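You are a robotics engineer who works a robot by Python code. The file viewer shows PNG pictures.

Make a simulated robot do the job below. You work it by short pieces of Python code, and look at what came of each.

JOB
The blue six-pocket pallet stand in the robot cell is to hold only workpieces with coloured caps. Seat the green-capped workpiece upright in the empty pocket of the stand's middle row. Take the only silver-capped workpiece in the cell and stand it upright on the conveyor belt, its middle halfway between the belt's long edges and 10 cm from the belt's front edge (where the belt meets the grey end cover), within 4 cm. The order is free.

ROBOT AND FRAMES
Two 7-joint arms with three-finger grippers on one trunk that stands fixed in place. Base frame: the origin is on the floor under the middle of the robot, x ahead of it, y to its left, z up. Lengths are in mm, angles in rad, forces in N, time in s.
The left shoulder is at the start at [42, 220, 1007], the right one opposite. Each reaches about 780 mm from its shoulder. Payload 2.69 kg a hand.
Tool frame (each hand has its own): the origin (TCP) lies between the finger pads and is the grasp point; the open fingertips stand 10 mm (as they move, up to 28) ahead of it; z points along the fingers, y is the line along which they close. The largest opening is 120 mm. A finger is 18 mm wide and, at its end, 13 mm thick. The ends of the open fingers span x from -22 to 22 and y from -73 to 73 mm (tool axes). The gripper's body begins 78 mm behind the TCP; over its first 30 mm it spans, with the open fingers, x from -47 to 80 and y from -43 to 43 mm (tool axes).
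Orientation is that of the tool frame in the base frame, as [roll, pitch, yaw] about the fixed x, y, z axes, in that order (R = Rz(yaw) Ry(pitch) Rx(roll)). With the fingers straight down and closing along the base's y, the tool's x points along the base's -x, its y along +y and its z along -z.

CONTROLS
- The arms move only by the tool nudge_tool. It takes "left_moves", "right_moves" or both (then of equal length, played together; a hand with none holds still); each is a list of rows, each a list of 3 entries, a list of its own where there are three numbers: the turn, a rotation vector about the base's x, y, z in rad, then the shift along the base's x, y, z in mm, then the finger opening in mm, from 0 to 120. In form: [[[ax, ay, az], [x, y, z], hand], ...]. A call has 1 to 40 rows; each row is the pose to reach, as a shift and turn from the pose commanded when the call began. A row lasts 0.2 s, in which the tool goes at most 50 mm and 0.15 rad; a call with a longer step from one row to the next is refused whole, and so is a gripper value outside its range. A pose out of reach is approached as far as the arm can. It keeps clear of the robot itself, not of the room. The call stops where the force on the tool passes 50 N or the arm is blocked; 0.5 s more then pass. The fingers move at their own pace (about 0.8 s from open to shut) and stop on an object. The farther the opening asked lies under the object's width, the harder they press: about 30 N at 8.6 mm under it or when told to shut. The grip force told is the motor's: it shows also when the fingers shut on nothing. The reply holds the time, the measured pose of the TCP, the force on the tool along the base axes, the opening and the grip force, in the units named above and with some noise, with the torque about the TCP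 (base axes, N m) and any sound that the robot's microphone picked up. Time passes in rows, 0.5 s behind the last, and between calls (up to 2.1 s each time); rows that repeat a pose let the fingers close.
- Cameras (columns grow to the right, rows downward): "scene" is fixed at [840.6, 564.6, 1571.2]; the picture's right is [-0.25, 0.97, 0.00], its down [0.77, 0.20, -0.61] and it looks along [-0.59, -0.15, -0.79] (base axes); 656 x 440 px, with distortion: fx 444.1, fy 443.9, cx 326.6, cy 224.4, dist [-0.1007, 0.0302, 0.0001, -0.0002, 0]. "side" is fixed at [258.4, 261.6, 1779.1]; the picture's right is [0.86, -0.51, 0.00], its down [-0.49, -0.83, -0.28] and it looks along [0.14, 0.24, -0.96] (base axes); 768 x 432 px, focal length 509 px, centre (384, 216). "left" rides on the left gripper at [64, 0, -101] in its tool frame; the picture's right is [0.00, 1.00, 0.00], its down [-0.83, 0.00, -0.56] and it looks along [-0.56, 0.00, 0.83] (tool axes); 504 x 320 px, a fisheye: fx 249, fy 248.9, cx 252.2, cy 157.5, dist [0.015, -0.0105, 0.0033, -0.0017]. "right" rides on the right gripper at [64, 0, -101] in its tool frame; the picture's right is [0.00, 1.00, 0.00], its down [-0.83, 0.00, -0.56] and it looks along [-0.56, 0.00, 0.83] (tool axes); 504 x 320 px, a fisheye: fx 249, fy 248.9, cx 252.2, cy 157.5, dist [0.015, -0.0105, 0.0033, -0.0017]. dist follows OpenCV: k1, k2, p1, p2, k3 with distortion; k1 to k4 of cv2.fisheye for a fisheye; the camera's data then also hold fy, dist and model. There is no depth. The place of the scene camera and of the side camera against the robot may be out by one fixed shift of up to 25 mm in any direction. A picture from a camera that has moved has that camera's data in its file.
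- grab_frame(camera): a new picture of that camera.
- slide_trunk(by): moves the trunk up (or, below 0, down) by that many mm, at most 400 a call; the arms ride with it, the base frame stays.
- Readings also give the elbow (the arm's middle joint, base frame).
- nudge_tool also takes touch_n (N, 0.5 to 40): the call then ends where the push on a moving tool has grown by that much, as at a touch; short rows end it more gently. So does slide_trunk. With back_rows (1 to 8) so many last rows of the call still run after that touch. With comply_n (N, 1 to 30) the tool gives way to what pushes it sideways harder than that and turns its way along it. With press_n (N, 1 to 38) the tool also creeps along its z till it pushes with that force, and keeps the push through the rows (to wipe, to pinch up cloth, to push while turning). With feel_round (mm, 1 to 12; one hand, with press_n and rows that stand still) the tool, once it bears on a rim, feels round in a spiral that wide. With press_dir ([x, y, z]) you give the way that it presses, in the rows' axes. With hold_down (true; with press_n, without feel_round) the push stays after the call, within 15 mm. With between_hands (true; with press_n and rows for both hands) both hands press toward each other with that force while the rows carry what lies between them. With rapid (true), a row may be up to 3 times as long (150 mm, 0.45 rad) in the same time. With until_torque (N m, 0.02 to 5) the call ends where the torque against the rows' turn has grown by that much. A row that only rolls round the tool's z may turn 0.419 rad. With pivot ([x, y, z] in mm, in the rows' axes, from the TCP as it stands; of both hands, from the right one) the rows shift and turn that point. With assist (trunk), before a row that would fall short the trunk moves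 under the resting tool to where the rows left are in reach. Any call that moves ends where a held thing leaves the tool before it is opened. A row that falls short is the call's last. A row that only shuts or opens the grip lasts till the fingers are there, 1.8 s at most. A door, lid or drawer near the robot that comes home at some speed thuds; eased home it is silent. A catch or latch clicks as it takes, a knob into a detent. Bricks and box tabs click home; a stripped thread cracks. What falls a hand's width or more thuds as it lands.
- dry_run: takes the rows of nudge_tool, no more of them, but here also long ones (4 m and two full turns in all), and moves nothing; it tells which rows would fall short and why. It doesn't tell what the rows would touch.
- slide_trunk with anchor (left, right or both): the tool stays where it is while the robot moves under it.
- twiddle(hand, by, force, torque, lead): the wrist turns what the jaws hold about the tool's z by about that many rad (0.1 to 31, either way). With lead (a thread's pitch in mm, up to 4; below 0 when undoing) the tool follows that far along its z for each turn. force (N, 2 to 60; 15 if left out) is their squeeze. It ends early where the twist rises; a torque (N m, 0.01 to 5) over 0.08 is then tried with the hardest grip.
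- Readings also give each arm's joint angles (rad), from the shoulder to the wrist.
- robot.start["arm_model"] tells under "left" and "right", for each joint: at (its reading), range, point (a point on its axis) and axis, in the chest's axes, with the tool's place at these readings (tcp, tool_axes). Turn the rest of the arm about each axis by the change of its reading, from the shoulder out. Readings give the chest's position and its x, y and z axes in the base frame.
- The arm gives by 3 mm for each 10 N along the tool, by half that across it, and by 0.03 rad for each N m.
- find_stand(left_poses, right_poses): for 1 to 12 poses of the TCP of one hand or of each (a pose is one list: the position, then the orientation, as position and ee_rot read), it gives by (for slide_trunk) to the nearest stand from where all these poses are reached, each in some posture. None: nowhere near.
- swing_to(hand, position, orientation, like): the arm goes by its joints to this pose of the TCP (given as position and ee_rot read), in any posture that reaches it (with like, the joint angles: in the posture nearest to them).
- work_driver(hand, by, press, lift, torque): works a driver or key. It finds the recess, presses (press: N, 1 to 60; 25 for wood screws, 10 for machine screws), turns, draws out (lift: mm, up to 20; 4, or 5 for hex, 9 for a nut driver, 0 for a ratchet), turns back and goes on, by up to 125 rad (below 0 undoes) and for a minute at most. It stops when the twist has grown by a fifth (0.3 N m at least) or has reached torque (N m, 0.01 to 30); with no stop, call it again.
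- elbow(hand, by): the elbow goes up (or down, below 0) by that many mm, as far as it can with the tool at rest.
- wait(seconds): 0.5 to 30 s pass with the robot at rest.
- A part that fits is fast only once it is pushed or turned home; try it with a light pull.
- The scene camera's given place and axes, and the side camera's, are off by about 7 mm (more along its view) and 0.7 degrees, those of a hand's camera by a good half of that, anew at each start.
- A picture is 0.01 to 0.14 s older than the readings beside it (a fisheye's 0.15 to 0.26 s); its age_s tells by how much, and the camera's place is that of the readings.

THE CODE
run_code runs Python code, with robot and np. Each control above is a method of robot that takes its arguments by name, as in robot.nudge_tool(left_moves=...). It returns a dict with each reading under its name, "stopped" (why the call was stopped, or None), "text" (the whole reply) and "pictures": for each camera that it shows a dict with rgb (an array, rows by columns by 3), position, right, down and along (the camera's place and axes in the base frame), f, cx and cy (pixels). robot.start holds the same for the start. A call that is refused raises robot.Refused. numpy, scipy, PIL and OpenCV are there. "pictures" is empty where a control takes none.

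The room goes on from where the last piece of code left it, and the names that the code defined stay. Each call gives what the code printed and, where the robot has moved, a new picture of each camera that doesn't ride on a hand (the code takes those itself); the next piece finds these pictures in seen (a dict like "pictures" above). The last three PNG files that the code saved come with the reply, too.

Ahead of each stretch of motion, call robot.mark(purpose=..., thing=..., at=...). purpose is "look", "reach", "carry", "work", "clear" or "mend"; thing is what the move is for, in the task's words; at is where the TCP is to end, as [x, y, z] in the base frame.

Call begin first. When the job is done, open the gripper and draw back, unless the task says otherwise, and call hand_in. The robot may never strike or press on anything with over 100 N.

Request:
begin()

```text
The code runs in /workdir/runs/start0.
time_s: 0.0
left_position: [338.1, 418.9, 1071.8]
left_ee_rot: [-3.141, 0.002, -3.141]
left_force: [-0.1, 0.9, 0.2]
left_wrist_torque: [0.05, 0.02, -0.01]
left_grip_width: 119.9
left_finger_force: 0.0
left_joint angles: [2.96, -0.209, -1.239, 1.459, 0.604, -1.653, -1.117]
left_elbow: [208.5, 185.5, 1248.3]
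right_position: [278.6, 24.8, 1138.1]
right_ee_rot: [-3.141, 0.0, -3.139]
right_force: [0.5, 0.6, 0.9]
right_wrist_torque: [0.01, 0.0, 0.01]
right_grip_width: 120.0
right_finger_force: 0.0
right_joint angles: [2.96, 0.068, 1.527, 1.236, -0.602, -1.885, 1.309]
right_elbow: [199.3, -214.4, 1253.3]
trunk travel left (down, up): [-375.0, 63.0]
chest position: [23.8, -0.4, 1013.8]
chest axes: [[0.9264, 0.0004, -0.3764], [-0.0004, 1.0, 0.0], [0.3764, 0.0002, 0.9264]]
at 0 s; pictures: scene, side
```

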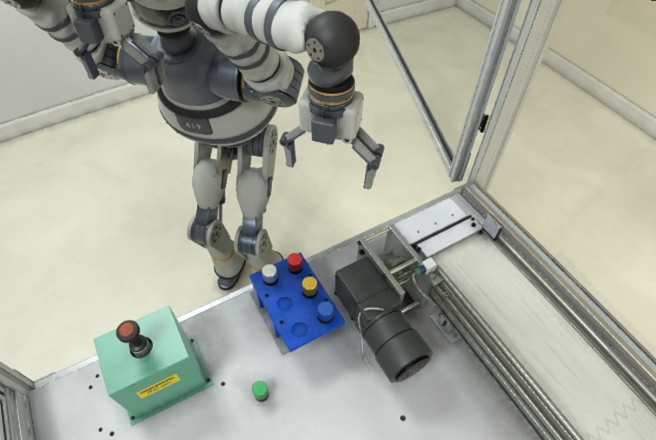

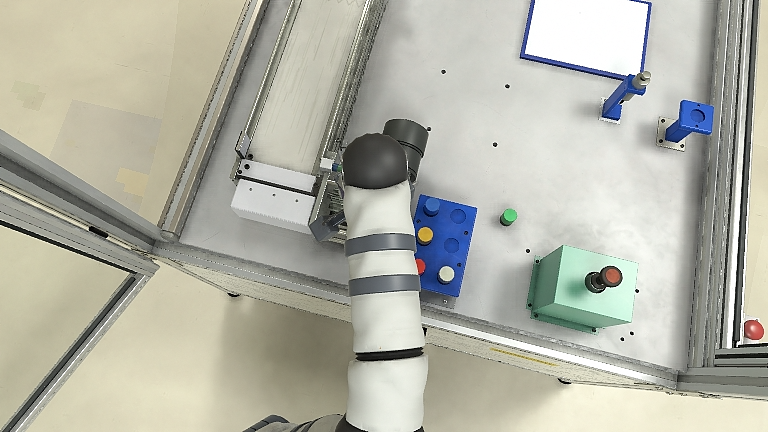

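```python
import cv2, json
from PIL import Image
print(robot.start.keys())
for k,v in robot.start.items():
    if k not in('pictures','text'): print(k, v)
P=robot.start['pictures']
for k,v in P.items():
    print(k,{a:b for a,b in v.items() if a!='rgb'})
def save(img,name,crop=None,s=1):
    if crop is not None:
        x0,y0,x1,y1=crop; img=img[y0:y1,x0:x1]
    im=Image.fromarray(np.ascontiguousarray(img))
    if s!=1: im=im.resize((int(im.width*s),int(im.height*s)),Image.LANCZOS)
    im.save(name)
L=robot.grab_frame(camera='left'); R=robot.grab_frame(camera='right')
print(L.keys())
l=L['pictures']['left']; r=R['pictures']['right']
print({a:b for a,b in l.items() if a!='rgb'})
save(l['rgb'],'l.png',s=2); save(r['rgb'],'r.png',s=2)
save(P['scene']['rgb'],'s.png',(220,180,520,440),4)
```

```text
dict_keys(['stopped', 'text', 'time_s', 'left_position', 'left_ee_rot', 'left_force', 'left_wrist_torque', 'left_grip_width', 'left_finger_force', 'left_joint angles', 'left_elbow', 'right_position', 'right_ee_rot', 'right_force', 'right_wrist_torque', 'right_grip_width', 'right_finger_force', 'right_joint angles', 'right_elbow', 'trunk travel left (down, up)', 'chest position', 'chest axes', 'pictures', 'arm_model'])
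stopped None
time_s 0.0
left_position [338.1, 418.9, 1071.8]
left_ee_rot [-3.141, 0.002, -3.141]
left_force [-0.1, 0.9, 0.2]
left_wrist_torque [0.05, 0.02, -0.01]
left_grip_width 119.9
left_finger_force 0.0
left_joint angles [2.96, -0.209, -1.239, 1.459, 0.604, -1.653, -1.117]
left_elbow [208.5, 185.5, 1248.3]
right_position [278.6, 24.8, 1138.1]
right_ee_rot [-3.141, 0.0, -3.139]
right_force [0.5, 0.6, 0.9]
right_wrist_torque [0.01, 0.0, 0.01]
right_grip_width 120.0
right_finger_force 0.0
right_joint angles [2.96, 0.068, 1.527, 1.236, -0.602, -1.885, 1.309]
right_elbow [199.3, -214.4, 1253.3]
trunk travel left (down, up) [-375.0, 63.0]
chest position [23.8, -0.4, 1013.8]
chest axes [[0.9264, 0.0004, -0.3764], [-0.0004, 1.0, 0.0], [0.3764, 0.0002, 0.9264]]
arm_model {'left': {'at': [2.96008, -0.21014, -1.23883, 1.4584, 0.60406, -1.65335, -1.11701], 'range': [[-1.15192, 2.96706], [-0.40143, 2.56563], [-2.56563, 2.56563], [0.03491, 2.51327], [-2.86234, 2.86234], [-2.00713, 2.00713], [-3.00197, 3.00197]], 'point': [[20.0, 154.2, 0.0], [20.0, 220.2, 0.0], [35.4, 202.0, 84.0], [81.5, 185.6, 283.9], [117.5, 253.9, 331.4], [185.8, 417.5, 375.7], [206.6, 417.6, 324.7]], 'axis': [[0.0, -1.0, 0.0], [-0.9836, 0.0, 0.1806], [-0.1766, 0.2086, -0.9619], [-0.9176, 0.3187, 0.2376], [-0.3737, -0.8954, -0.2421], [0.8322, -0.4389, 0.3388], [-0.3775, -0.0008, 0.926]], 'slides': [False, False, False, False, False, False, False], 'tcp': [269.0, 417.7, 171.6], 'tool_axes': [[-0.926, 0.0006, -0.3775], [0.0003, 1.0, 0.001], [0.3775, 0.0008, -0.926]]}, 'right': {'at': [2.96008, 0.06737, 1.52751, 1.23534, -0.60284, -1.88443, 1.30952], 'range': [[-1.15192, 2.96706], [-0.40143, 2.56563], [-2.56563, 2.56563], [0.03491, 2.51327], [-2.86234, 2.86234], [-2.00713, 2.00713], [-3.00197, 3.00197]], 'point':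 [[20.0, -154.2, 0.0], [20.0, -220.2, 0.0], [35.7, -226.1, 85.7], [74.0, -211.6, 287.4], [87.9, -143.6, 345.6], [108.2, 24.3, 414.8], [128.9, 24.3, 363.8]], 'axis': [[0.0, -1.0, 0.0], [0.9836, 0.0, -0.1806], [0.1802, -0.0673, 0.9813], [-0.9821, 0.0432, 0.1833], [0.111, 0.919, 0.3782], [0.8952, -0.2577, 0.3636], [0.3763, 0.0002, -0.9265]], 'slides': [False, False, False, False, False, False, False], 'tcp': [191.1, 24.4, 210.6], 'tool_axes': [[-0.9265, -0.0006, -0.3763], [-0.0006, 1.0, 0.0], [0.3763, 0.0002, -0.9265]]}}
scene {'position': array([ 840.6,  564.6, 1571.2]), 'right': array([-0.2522,  0.9677,  0.    ]), 'down': array([ 0.7689,  0.2004, -0.6072]), 'along': array([-0.5876, -0.1531, -0.7945]), 'f': 444.1, 'cx': 326.6, 'cy': 224.4, 'fy': 443.9, 'dist': array([-1.007e-01,  3.020e-02,  1.000e-04, -2.000e-04,  0.000e+00]), 'model': 'radial', 'age_s': 0.07}
right {'position': array([ 216.1,   24.8, 1238.9]), 'right': array([-5.4e-03,  1.0e+00,  9.0e-04]), 'down': array([0.8317, 0.004 , 0.5552]), 'along': array([ 0.5552,  0.0038, -0.8317]), 'f': 249.0, 'cx': 252.2, 'cy': 157.5, 'fy': 248.9, 'dist': array([ 0.015 , -0.0105,  0.0033, -0.0017]), 'model': 'fisheye', 'age_s': 0.226}
left {'position': array([ 273.6,  418.9, 1174.1]), 'right': array([3.4e-03, 1.0e+00, 3.0e-04]), 'down': array([ 0.8311, -0.0031,  0.556 ]), 'along': array([ 0.556 , -0.0016, -0.8311]), 'f': 249.0, 'cx': 252.2, 'cy': 157.5, 'fy': 248.9, 'dist': array([ 0.015 , -0.0105,  0.0033, -0.0017]), 'model': 'fisheye', 'age_s': 0.233}
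side {'position': array([ 258.4,  261.6, 1779.1]), 'right': array([ 0.8609, -0.5088,  0.    ]), 'down': array([-0.4883, -0.8263, -0.2806]), 'along': array([ 0.1428,  0.2416, -0.9598]), 'f': 508.8, 'cx': 384.0, 'cy': 216.0, 'age_s': 0.104}
dict_keys(['stopped', 'text', 'taken', 'pictures'])
{'position': array([ 273.6,  418.9, 1174.1]), 'right': array([3.4e-03, 1.0e+00, 3.0e-04]), 'down': array([ 0.8311, -0.0031,  0.556 ]), 'along': array([ 0.556 , -0.0016, -0.8311]), 'f': 249.0, 'cx': 252.2, 'cy': 157.5, 'fy': 248.9, 'dist': array([ 0.015 , -0.0105,  0.0033, -0.0017]), 'model': 'fisheye', 'age_s': 0.233}
at 0 s; pictures: l.png, r.png, s.png
```

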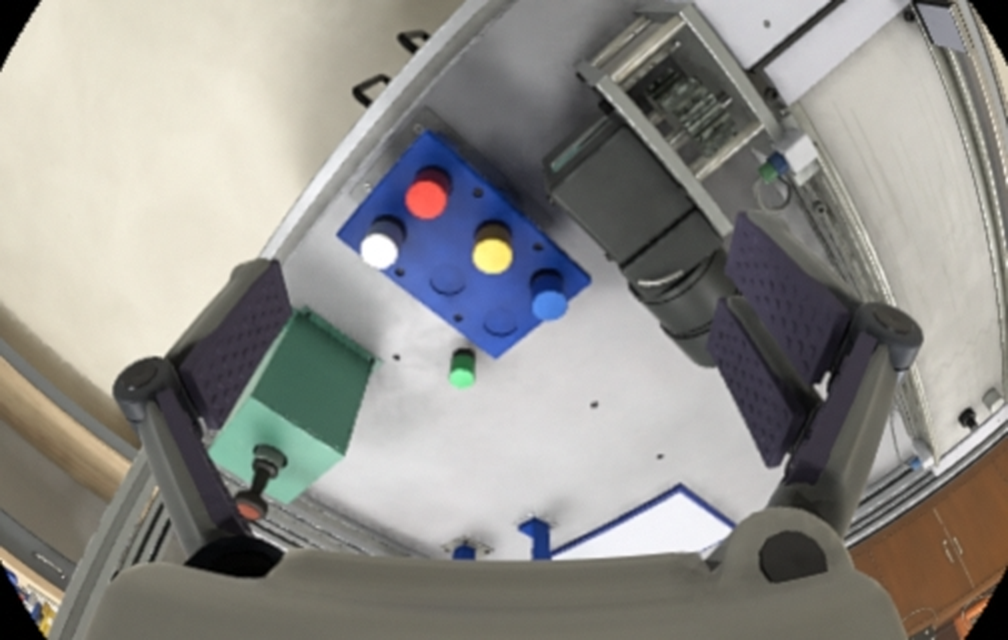

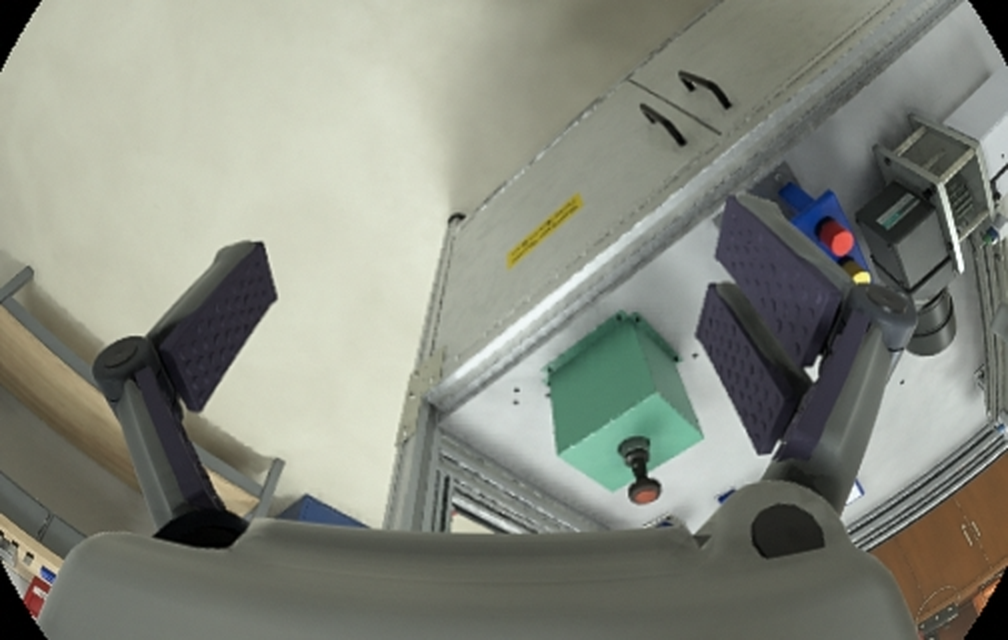

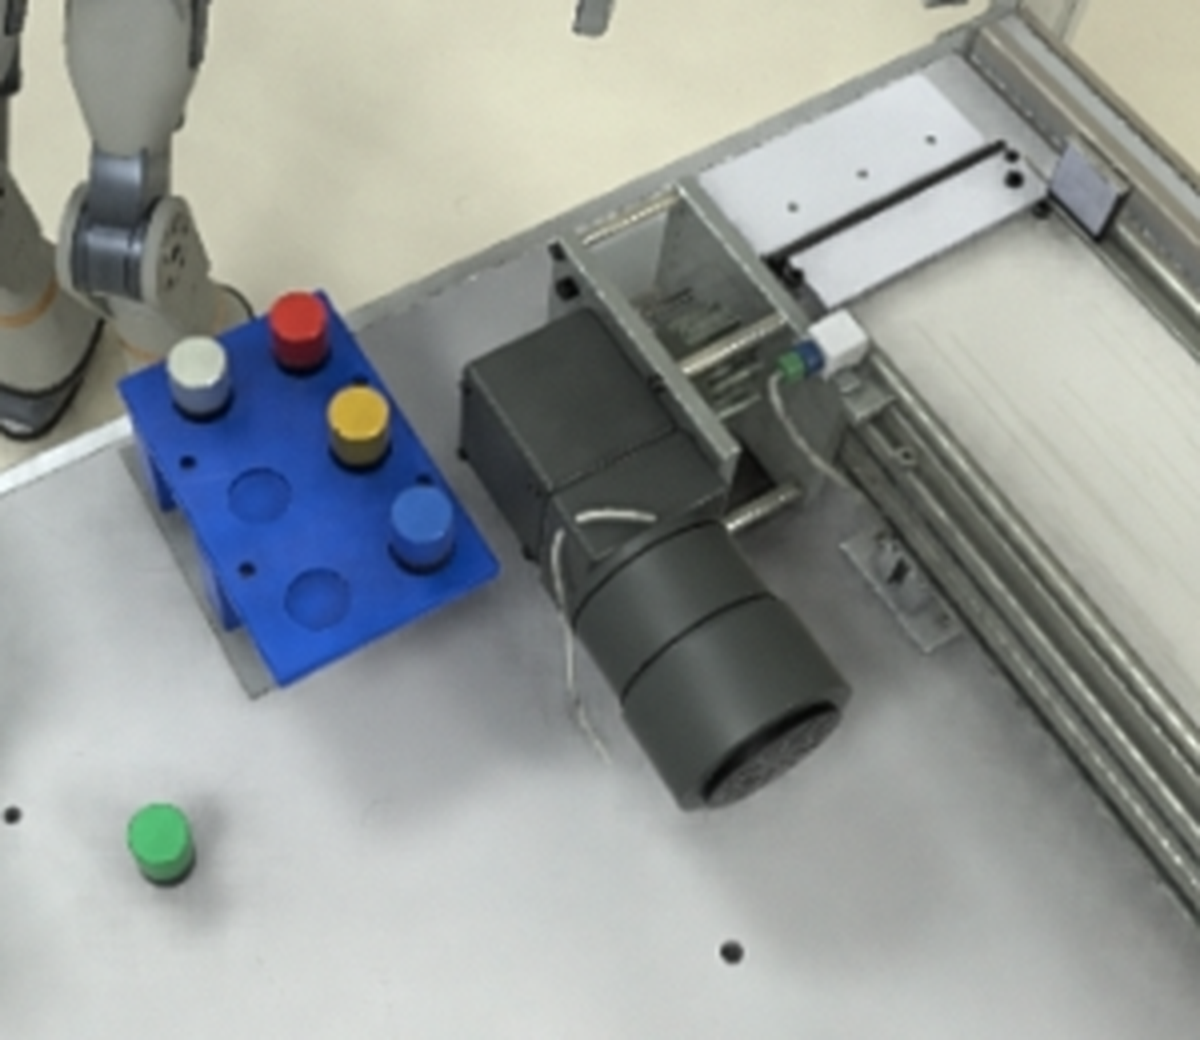

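```python
def avg(cam,n=6):
    ims=[]
    for i in range(n):
        p=robot.grab_frame(camera=cam)['pictures'][cam]; ims.append(p['rgb'].astype(float))
    p=dict(p); p['rgb']=np.clip(np.mean(ims,0),0,255).astype(np.uint8); return p
C0={c:avg(c) for c in ('scene','side','left','right')}
def grid(img,name,crop,s,step=10):
    x0,y0,x1,y1=crop
    im=cv2.resize(img[y0:y1,x0:x1],None,fx=s,fy=s,interpolation=cv2.INTER_CUBIC)
    im=np.ascontiguousarray(im)
    for x in range((x0//step+1)*step,x1,step):
        X=int((x-x0+0.5)*s); cv2.line(im,(X,0),(X,8),(255,0,255),1); cv2.putText(im,str(x),(X-12,20),0,0.38,(255,0,255),1)
    for y in range((y0//step+1)*step,y1,step):
        Y=int((y-y0+0.5)*s); cv2.line(im,(0,Y),(8,Y),(255,0,255),1); cv2.putText(im,str(y),(10,Y+4),0,0.38,(255,0,255),1)
    Image.fromarray(im).save(name)
grid(C0['side']['rgb'],'a.png',(400,180,540,320),8)
grid(C0['scene']['rgb'],'b.png',(235,240,355,410),7)
grid(C0['left']['rgb'],'c.png',(160,55,310,205),8)
```

```text
at 0 s; pictures: a.png, b.png, c.png
```

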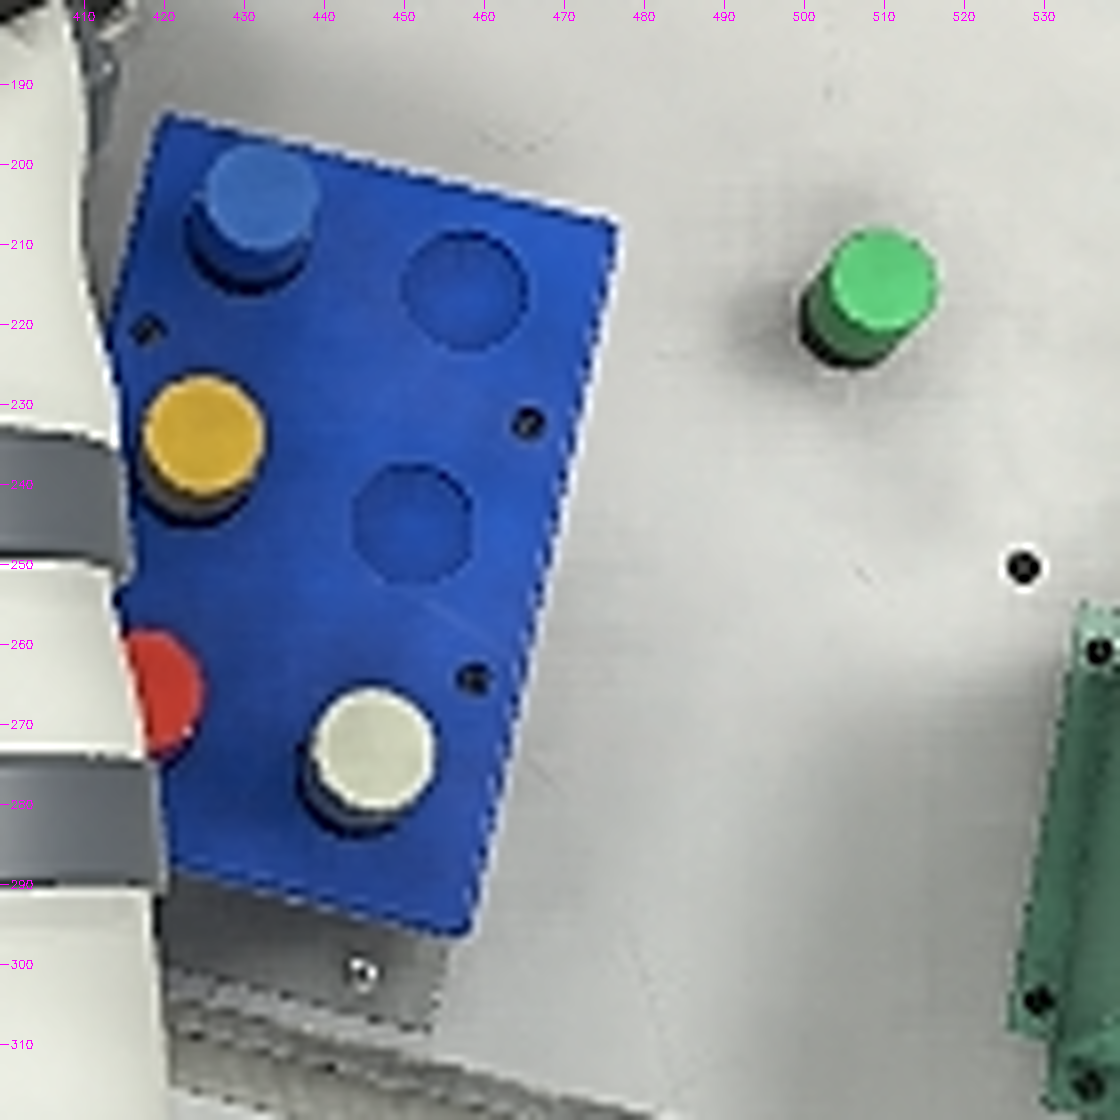

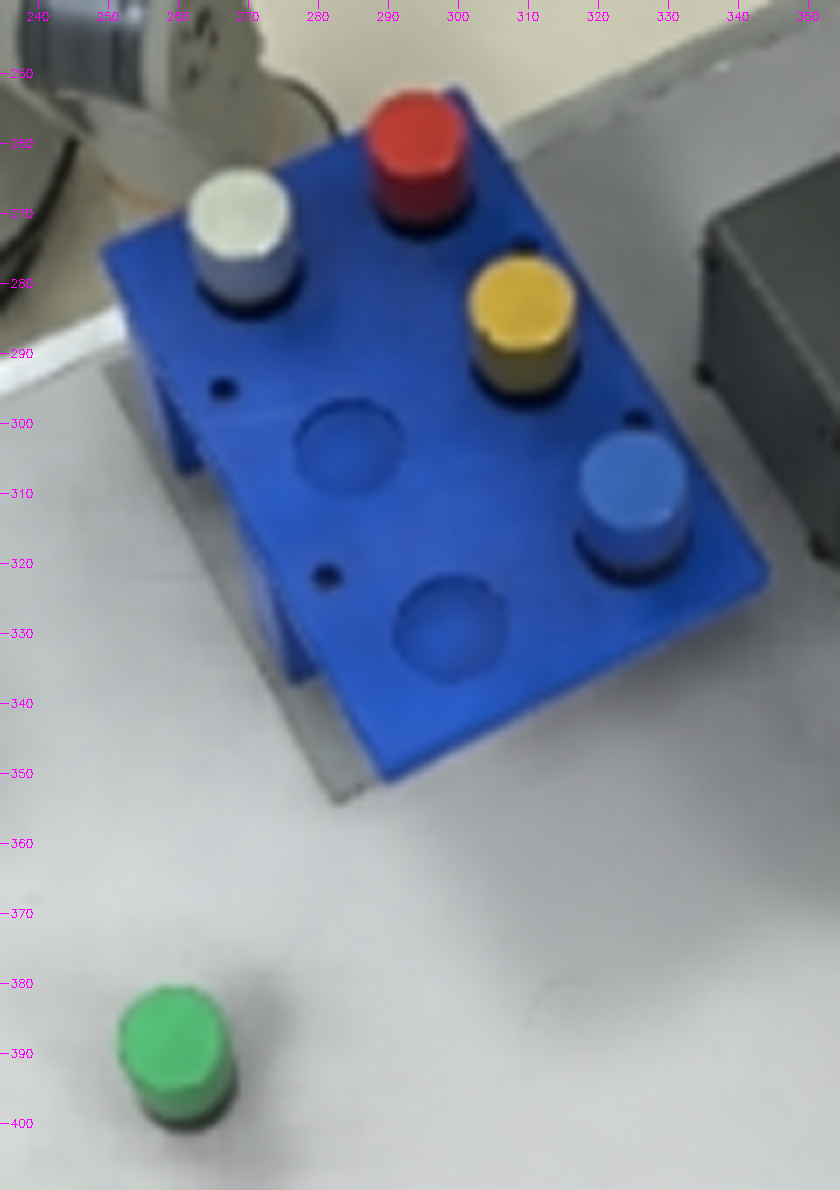

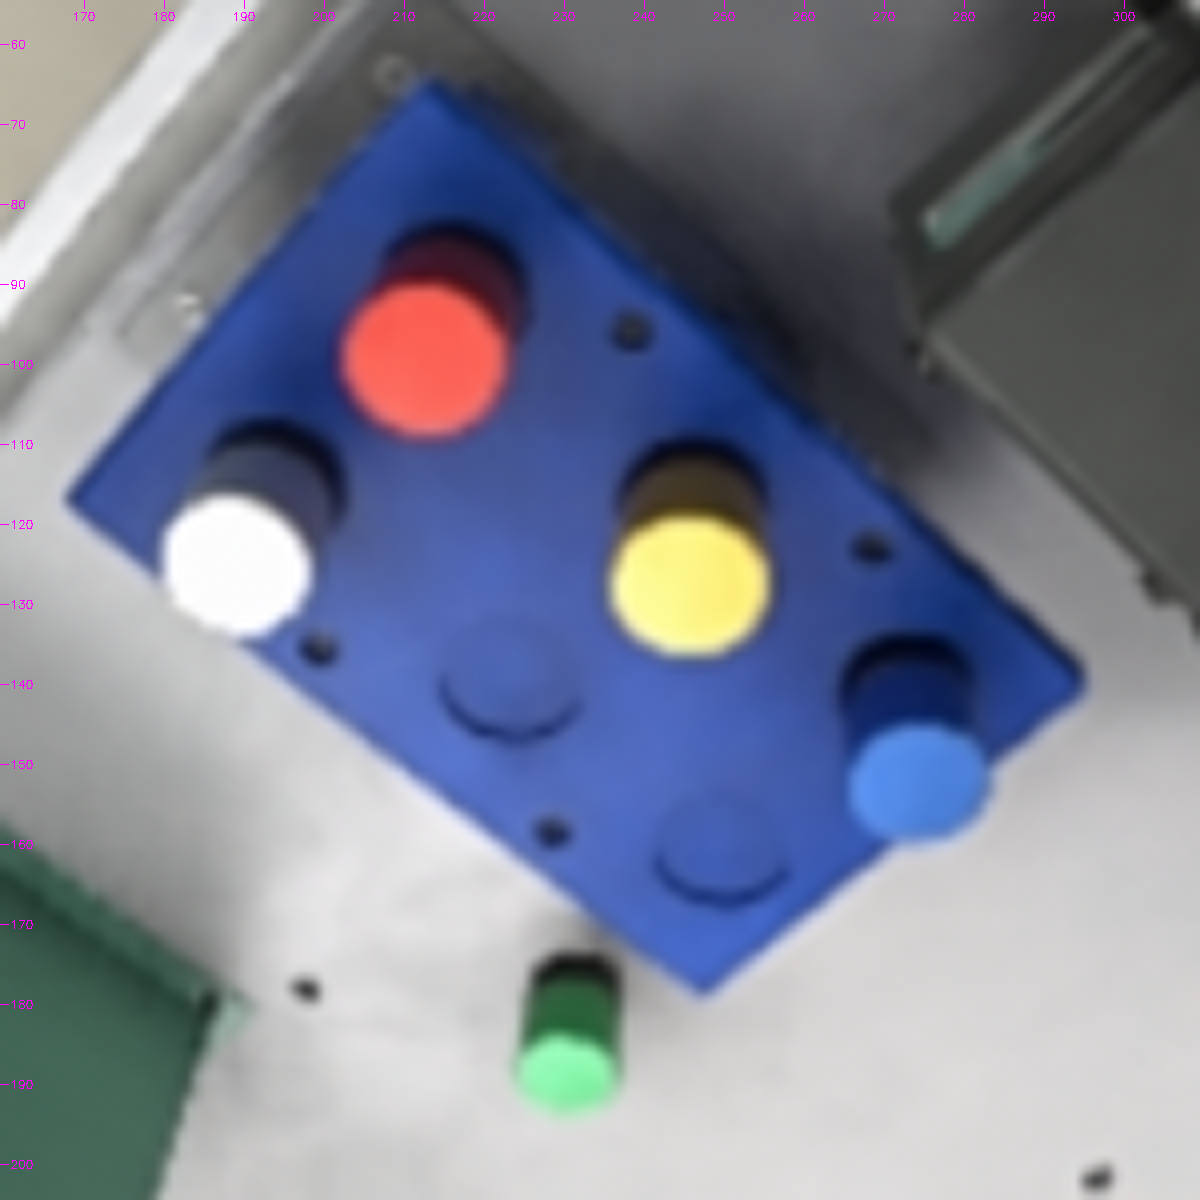

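```python
def ray(c,uv):
    K=np.array([[c['f'],0,c['cx']],[0,c.get('fy',c['f']),c['cy']],[0,0,1.]])
    p=np.array(uv,float).reshape(1,1,2)
    m=c.get('model')
    if m=='fisheye':
        x=(uv[0]-c['cx'])/c['f']; y=(uv[1]-c['cy'])/c['fy']; td=np.hypot(x,y); k=c['dist']; t=td
        for i in range(20): t=td/(1+k[0]*t**2+k[1]*t**4+k[2]*t**6+k[3]*t**8)
        v=np.array([np.sin(t)*x/max(td,1e-9),np.sin(t)*y/max(td,1e-9),np.cos(t)])
    elif m=='radial':
        n=cv2.undistortPoints(p,K,np.array(c['dist'])).ravel(); v=np.array([n[0],n[1],1])
    else: v=np.array([(uv[0]-c['cx'])/c['f'],(uv[1]-c['cy'])/c['f'],1])
    d=v[0]*c['right']+v[1]*c['down']+v[2]*c['along']
    return np.array(c['position'],float),d/np.linalg.norm(d)
def proj(c,X):
    X=np.atleast_2d(np.array(X,float))-c['position']
    v=np.stack([X@c['right'],X@c['down'],X@c['along']],1)
    m=c.get('model'); fy=c.get('fy',c['f'])
    if m=='fisheye':
        r=np.hypot(v[:,0],v[:,1]); t=np.arctan2(r,v[:,2]); k=c['dist']
        td=t*(1+k[0]*t**2+k[1]*t**4+k[2]*t**6+k[3]*t**8); x=td*v[:,0]/r; y=td*v[:,1]/r
    else:
        x=v[:,0]/v[:,2]; y=v[:,1]/v[:,2]
        if m=='radial':
            k1,k2,p1,p2,k3=c['dist']; r2=x*x+y*y; g=1+k1*r2+k2*r2**2+k3*r2**3
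            x,y=x*g+2*p1*x*y+p2*(r2+2*x*x), y*g+p1*(r2+2*y*y)+2*p2*x*y
    return np.stack([c['f']*x+c['cx'],fy*y+c['cy']],1)
def tri(obs):
    A=np.zeros((3,3));b=np.zeros(3)
    for c,uv in obs:
        o,d=ray(c,uv); M=np.eye(3)-np.outer(d,d); A+=M;b+=M@o
    X=np.linalg.solve(A,b)
    return X,[round(float(np.linalg.norm(np.cross(X-ray(c,uv)[0],ray(c,uv)[1]))),1) for c,uv in obs]
def onz(c,uv,z):
    o,d=ray(c,uv); return o+d*(z-o[2])/d[2]
def g(x0,y0,s): return lambda X,Y:(x0+X/s-0.5,y0+Y/s-0.5)
a=g(400,180,8); b=g(235,240,7); c=g(160,55,8)
OBS={
'silver':{'side':a(374,749),'scene':b(240,213),'left':c(236,566)},
'yellow':{'side':a(204,435),'scene':b(522,302),'left':c(690,585)},
'blue':{'side':a(262,197),'scene':b(633,480),'left':c(919,783)},
'red':{'scene':b(417,134),'left':c(425,359)},
'green':{'side':a(884,279),'scene':b(174,1038),'left':c(567,1074)},
'pm':{'side':a(413,524),'scene':b(349,447),'left':c(510,682)},
'pf':{'side':a(465,291),'scene':b(451,628),'left':c(722,850)},
'c1':{'side':a(467,938),'scene':b(101,253),'left':c(63,498)},
'c2':{'side':a(622,218),'scene':b(387,787),'left':c(704,999)},
'c3':{'side':a(163,110),'scene':b(773,577),'left':c(1092,683)},
'c4':{'scene':b(458,84),'left':c(428,73)},
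'h1':{'side':a(473,679),'scene':b(223,389),'left':c(318,650)},
'h2':{'side':a(528,423),'scene':b(327,576),'left':c(552,832)},
'h3':{'side':a(147,331),'scene':b(637,419),'left':c(871,548)},
't1':{'side':a(1023,567),'left':c(306,990),'scene':(222.7,383.4)},
}
np.set_printoptions(precision=1,suppress=True)
for k,o in OBS.items():
    print(k,*tri([(C0[n],uv) for n,uv in o.items()]), tri([(C0[n],uv) for n,uv in o.items() if n!='left'])[0] if 'side' in o else '')
grid(C0['side']['rgb'],'a.png',(560,40,740,180),6)
grid(C0['side']['rgb'],'b.png',(190,60,400,260),5)
grid(C0['scene']['rgb'],'c.png',(380,170,600,380),5)
```

```text
silver [436.8 337.8 848. ] [6.0, 8.1, 13.4] [439.4 344.4 847. ]
yellow [443.8 420.9 843.3] [6.7, 6.2, 12.3] [445.8 427.2 846.2]
blue [487.9 464.4 842.1] [6.4, 5.0, 10.9] [489.1 469.8 846.5]
red [396.1 372.3 838.2] [10.4, 10.4] 
green [633.9 380.5 763. ] [7.0, 4.4, 10.8] [635.2 386.2 768.5]
pm [481.9 381.8 812.8] [6.4, 6.4, 12.3] [483.9 388.2 814.7]
pf [525.7 424.9 811. ] [6.6, 5.1, 11.2] [527.1 430.7 814.9]
c1 [438.4 292.2 811.5] [5.7, 8.7, 13.6] [441.3 298.6 809.1]
c2 [570.5 420.9 808. ] [7.1, 5.3, 11.9] [571.8 427.  812.2]
c3 [487.8 504.5 803.1] [7.3, 3.6, 10.2] [489.2 509.  810.2]
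c4 [352.2 369.5 798.6] [10.0, 10.0] 
h1 [473.3 342.4 813.9] [6.3, 7.1, 12.8] [475.7 349.  814.2]
h2 [519.9 388.4 812.8] [6.8, 5.9, 12.1] [521.8 394.7 815.6]
h3 [452.9 456.3 808.4] [7.1, 5.0, 11.6] [454.6 462.  813.1]
t1 [634.1 301.3 726.4] [6.6, 11.0, 4.9] [636.  307.3 729.9]
at 0 s; pictures: a.png, b.png, c.png
```

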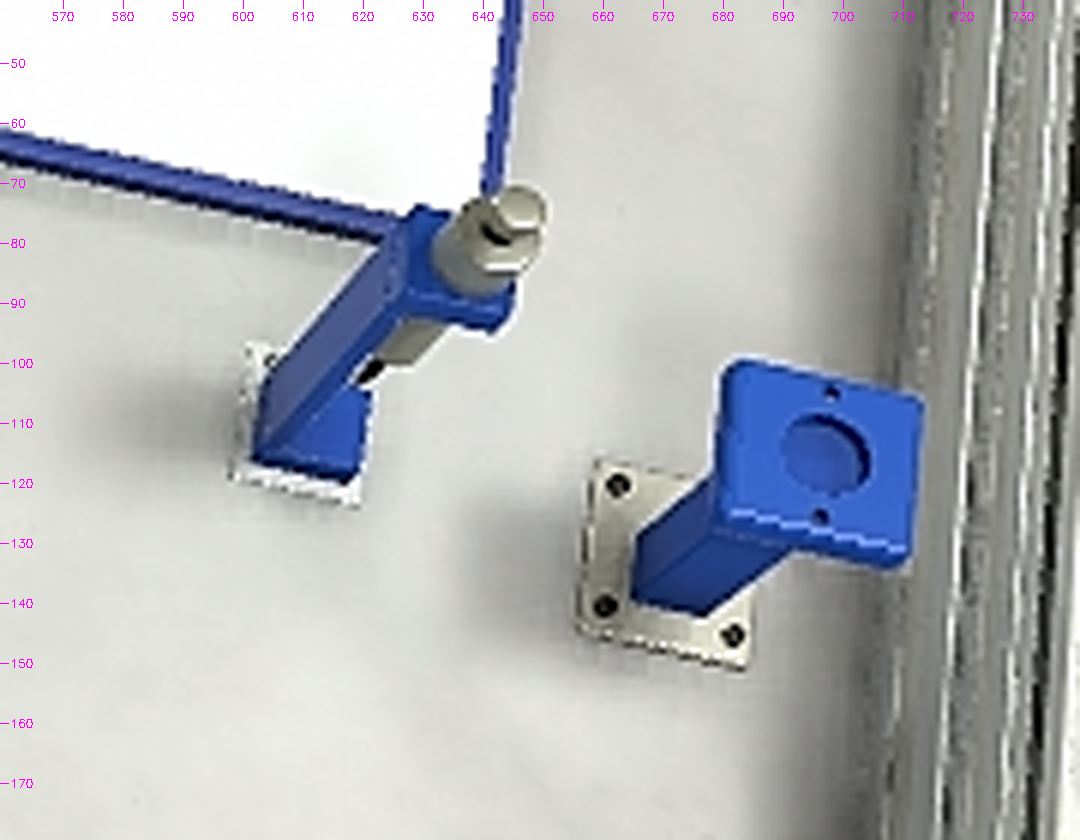

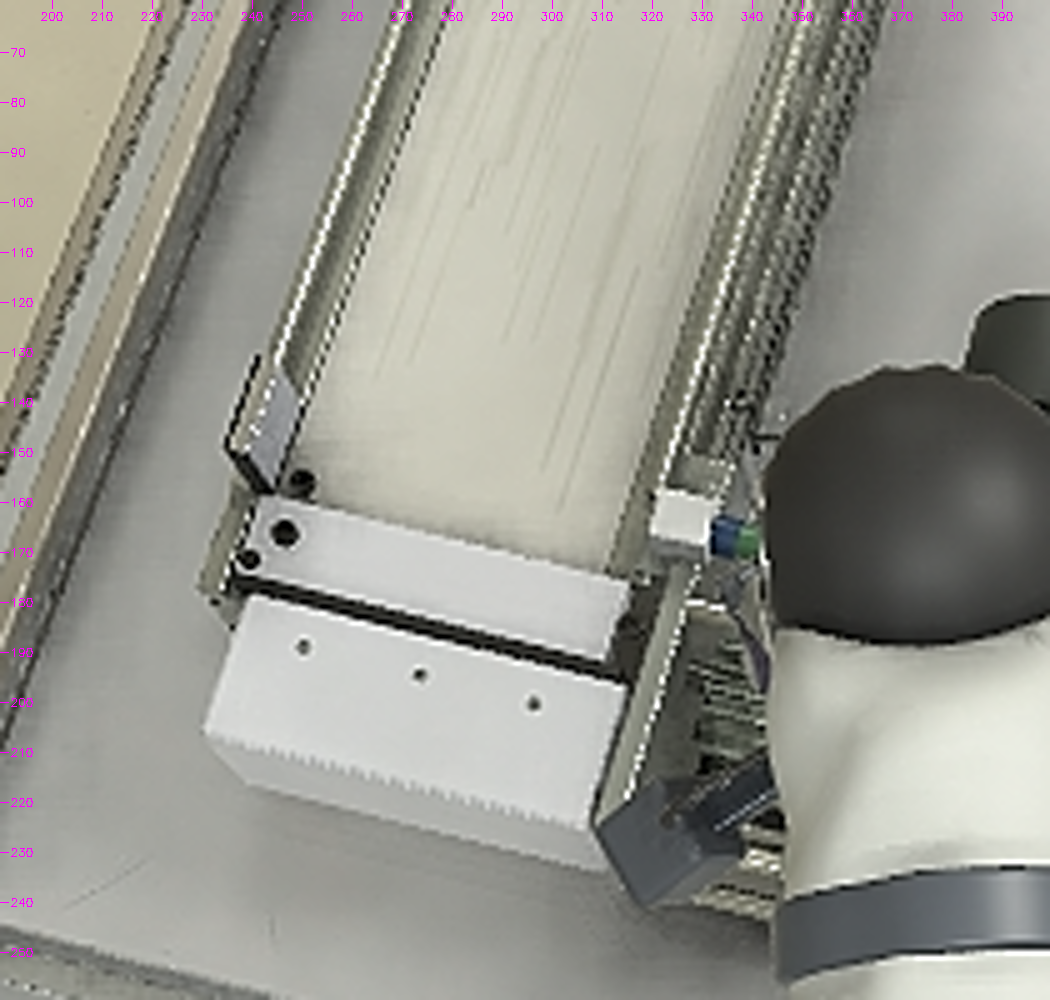

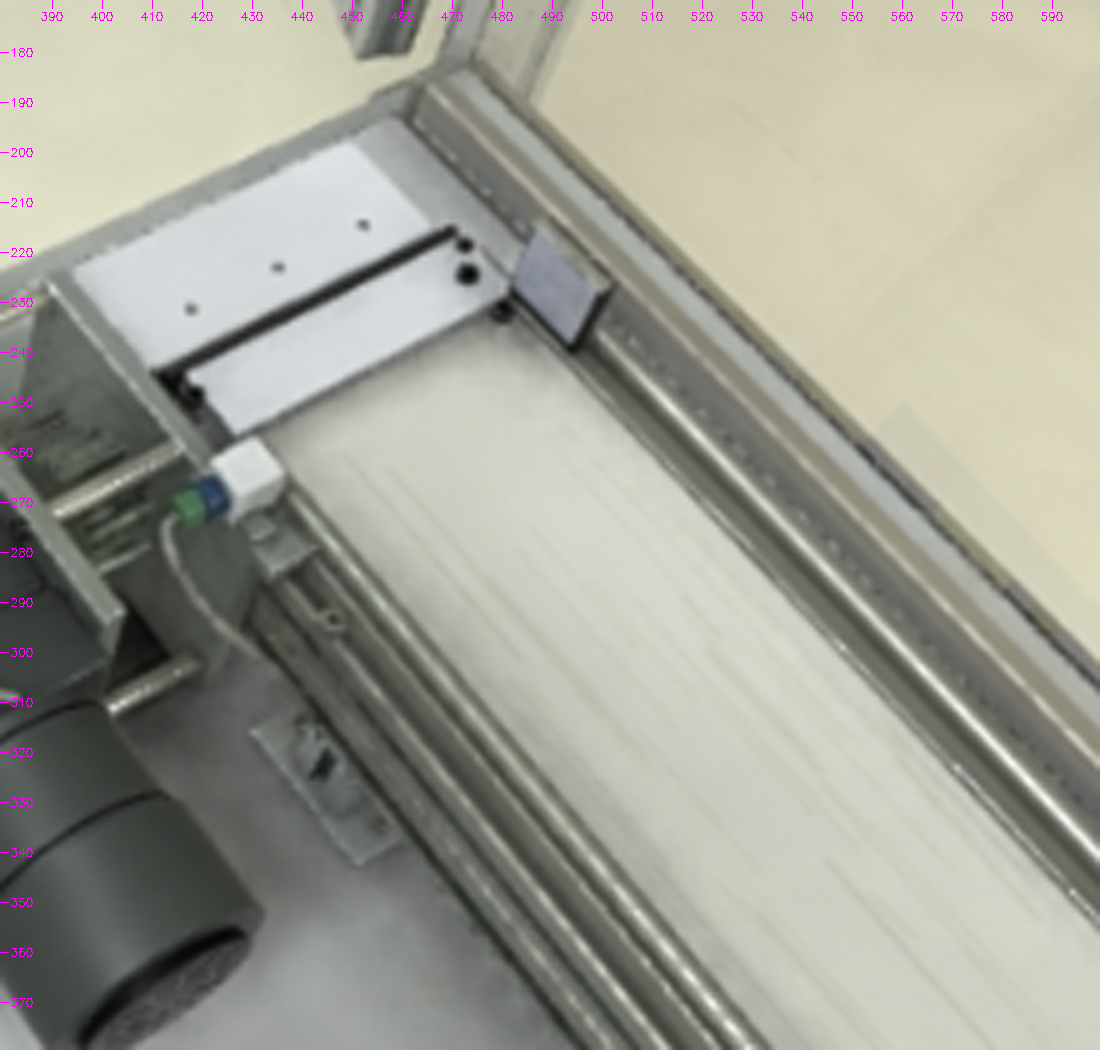

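```python
grid(C0['left']['rgb'],'a.png',(330,0,504,150),6)
grid(C0['left']['rgb'],'b.png',(230,150,504,300),4)
grid(C0['right']['rgb'],'c.png',(260,60,504,260),5)
```

```text
at 0 s; pictures: a.png, b.png, c.png
```

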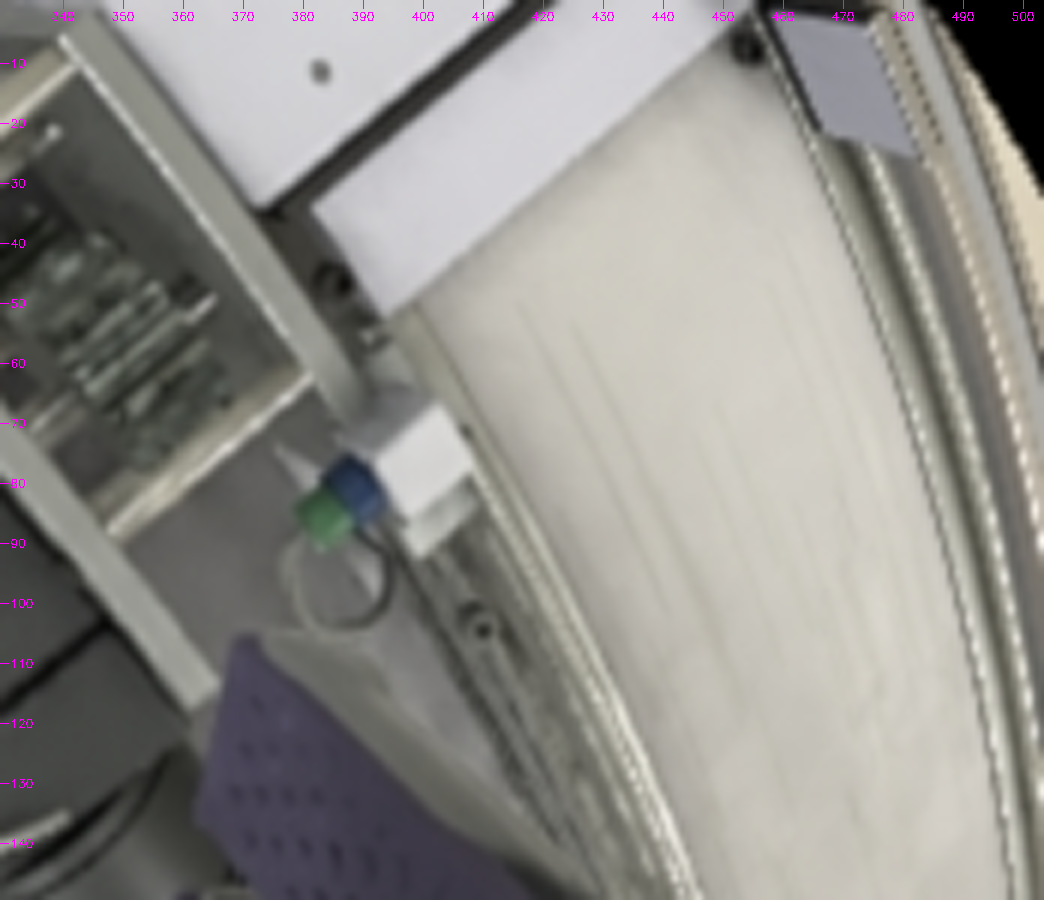

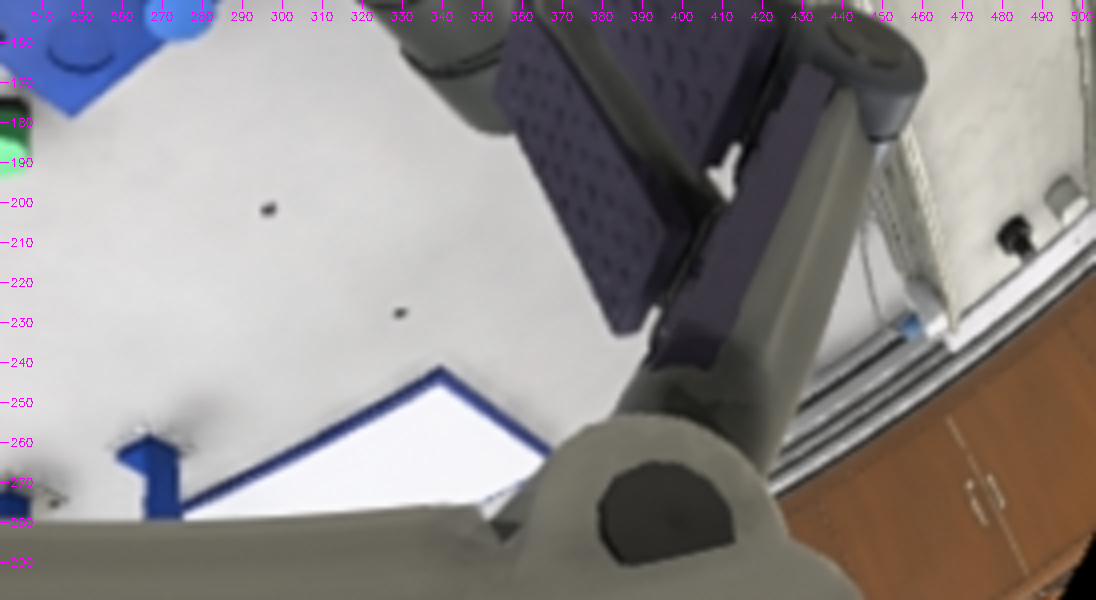

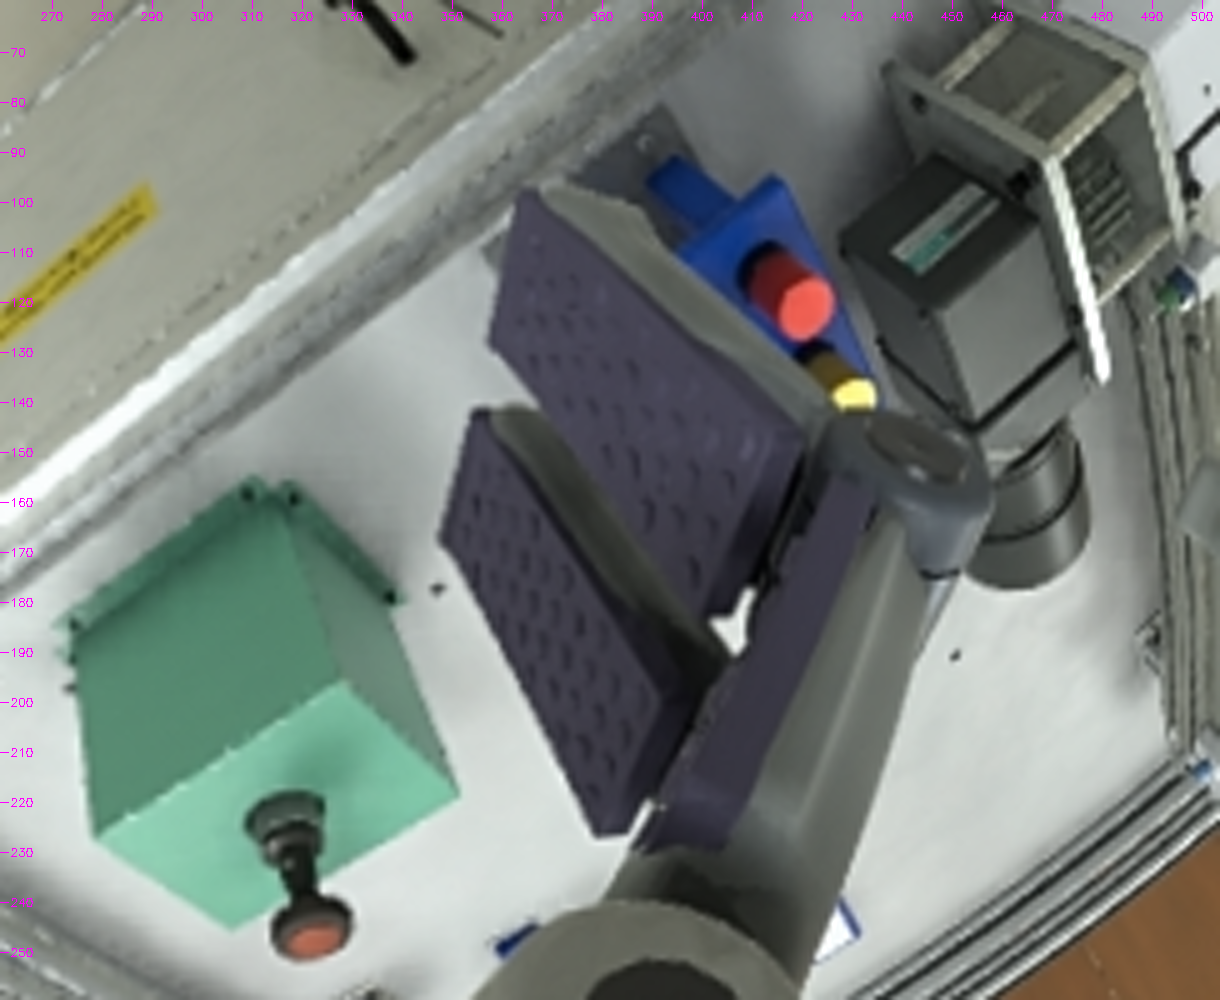

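```python
grid(C0['scene']['rgb'],'a.png',(0,0,656,440),2,20)
grid(C0['side']['rgb'],'b.png',(0,0,768,432),2,20)
```

```text
at 0 s; pictures: a.png, b.png
```

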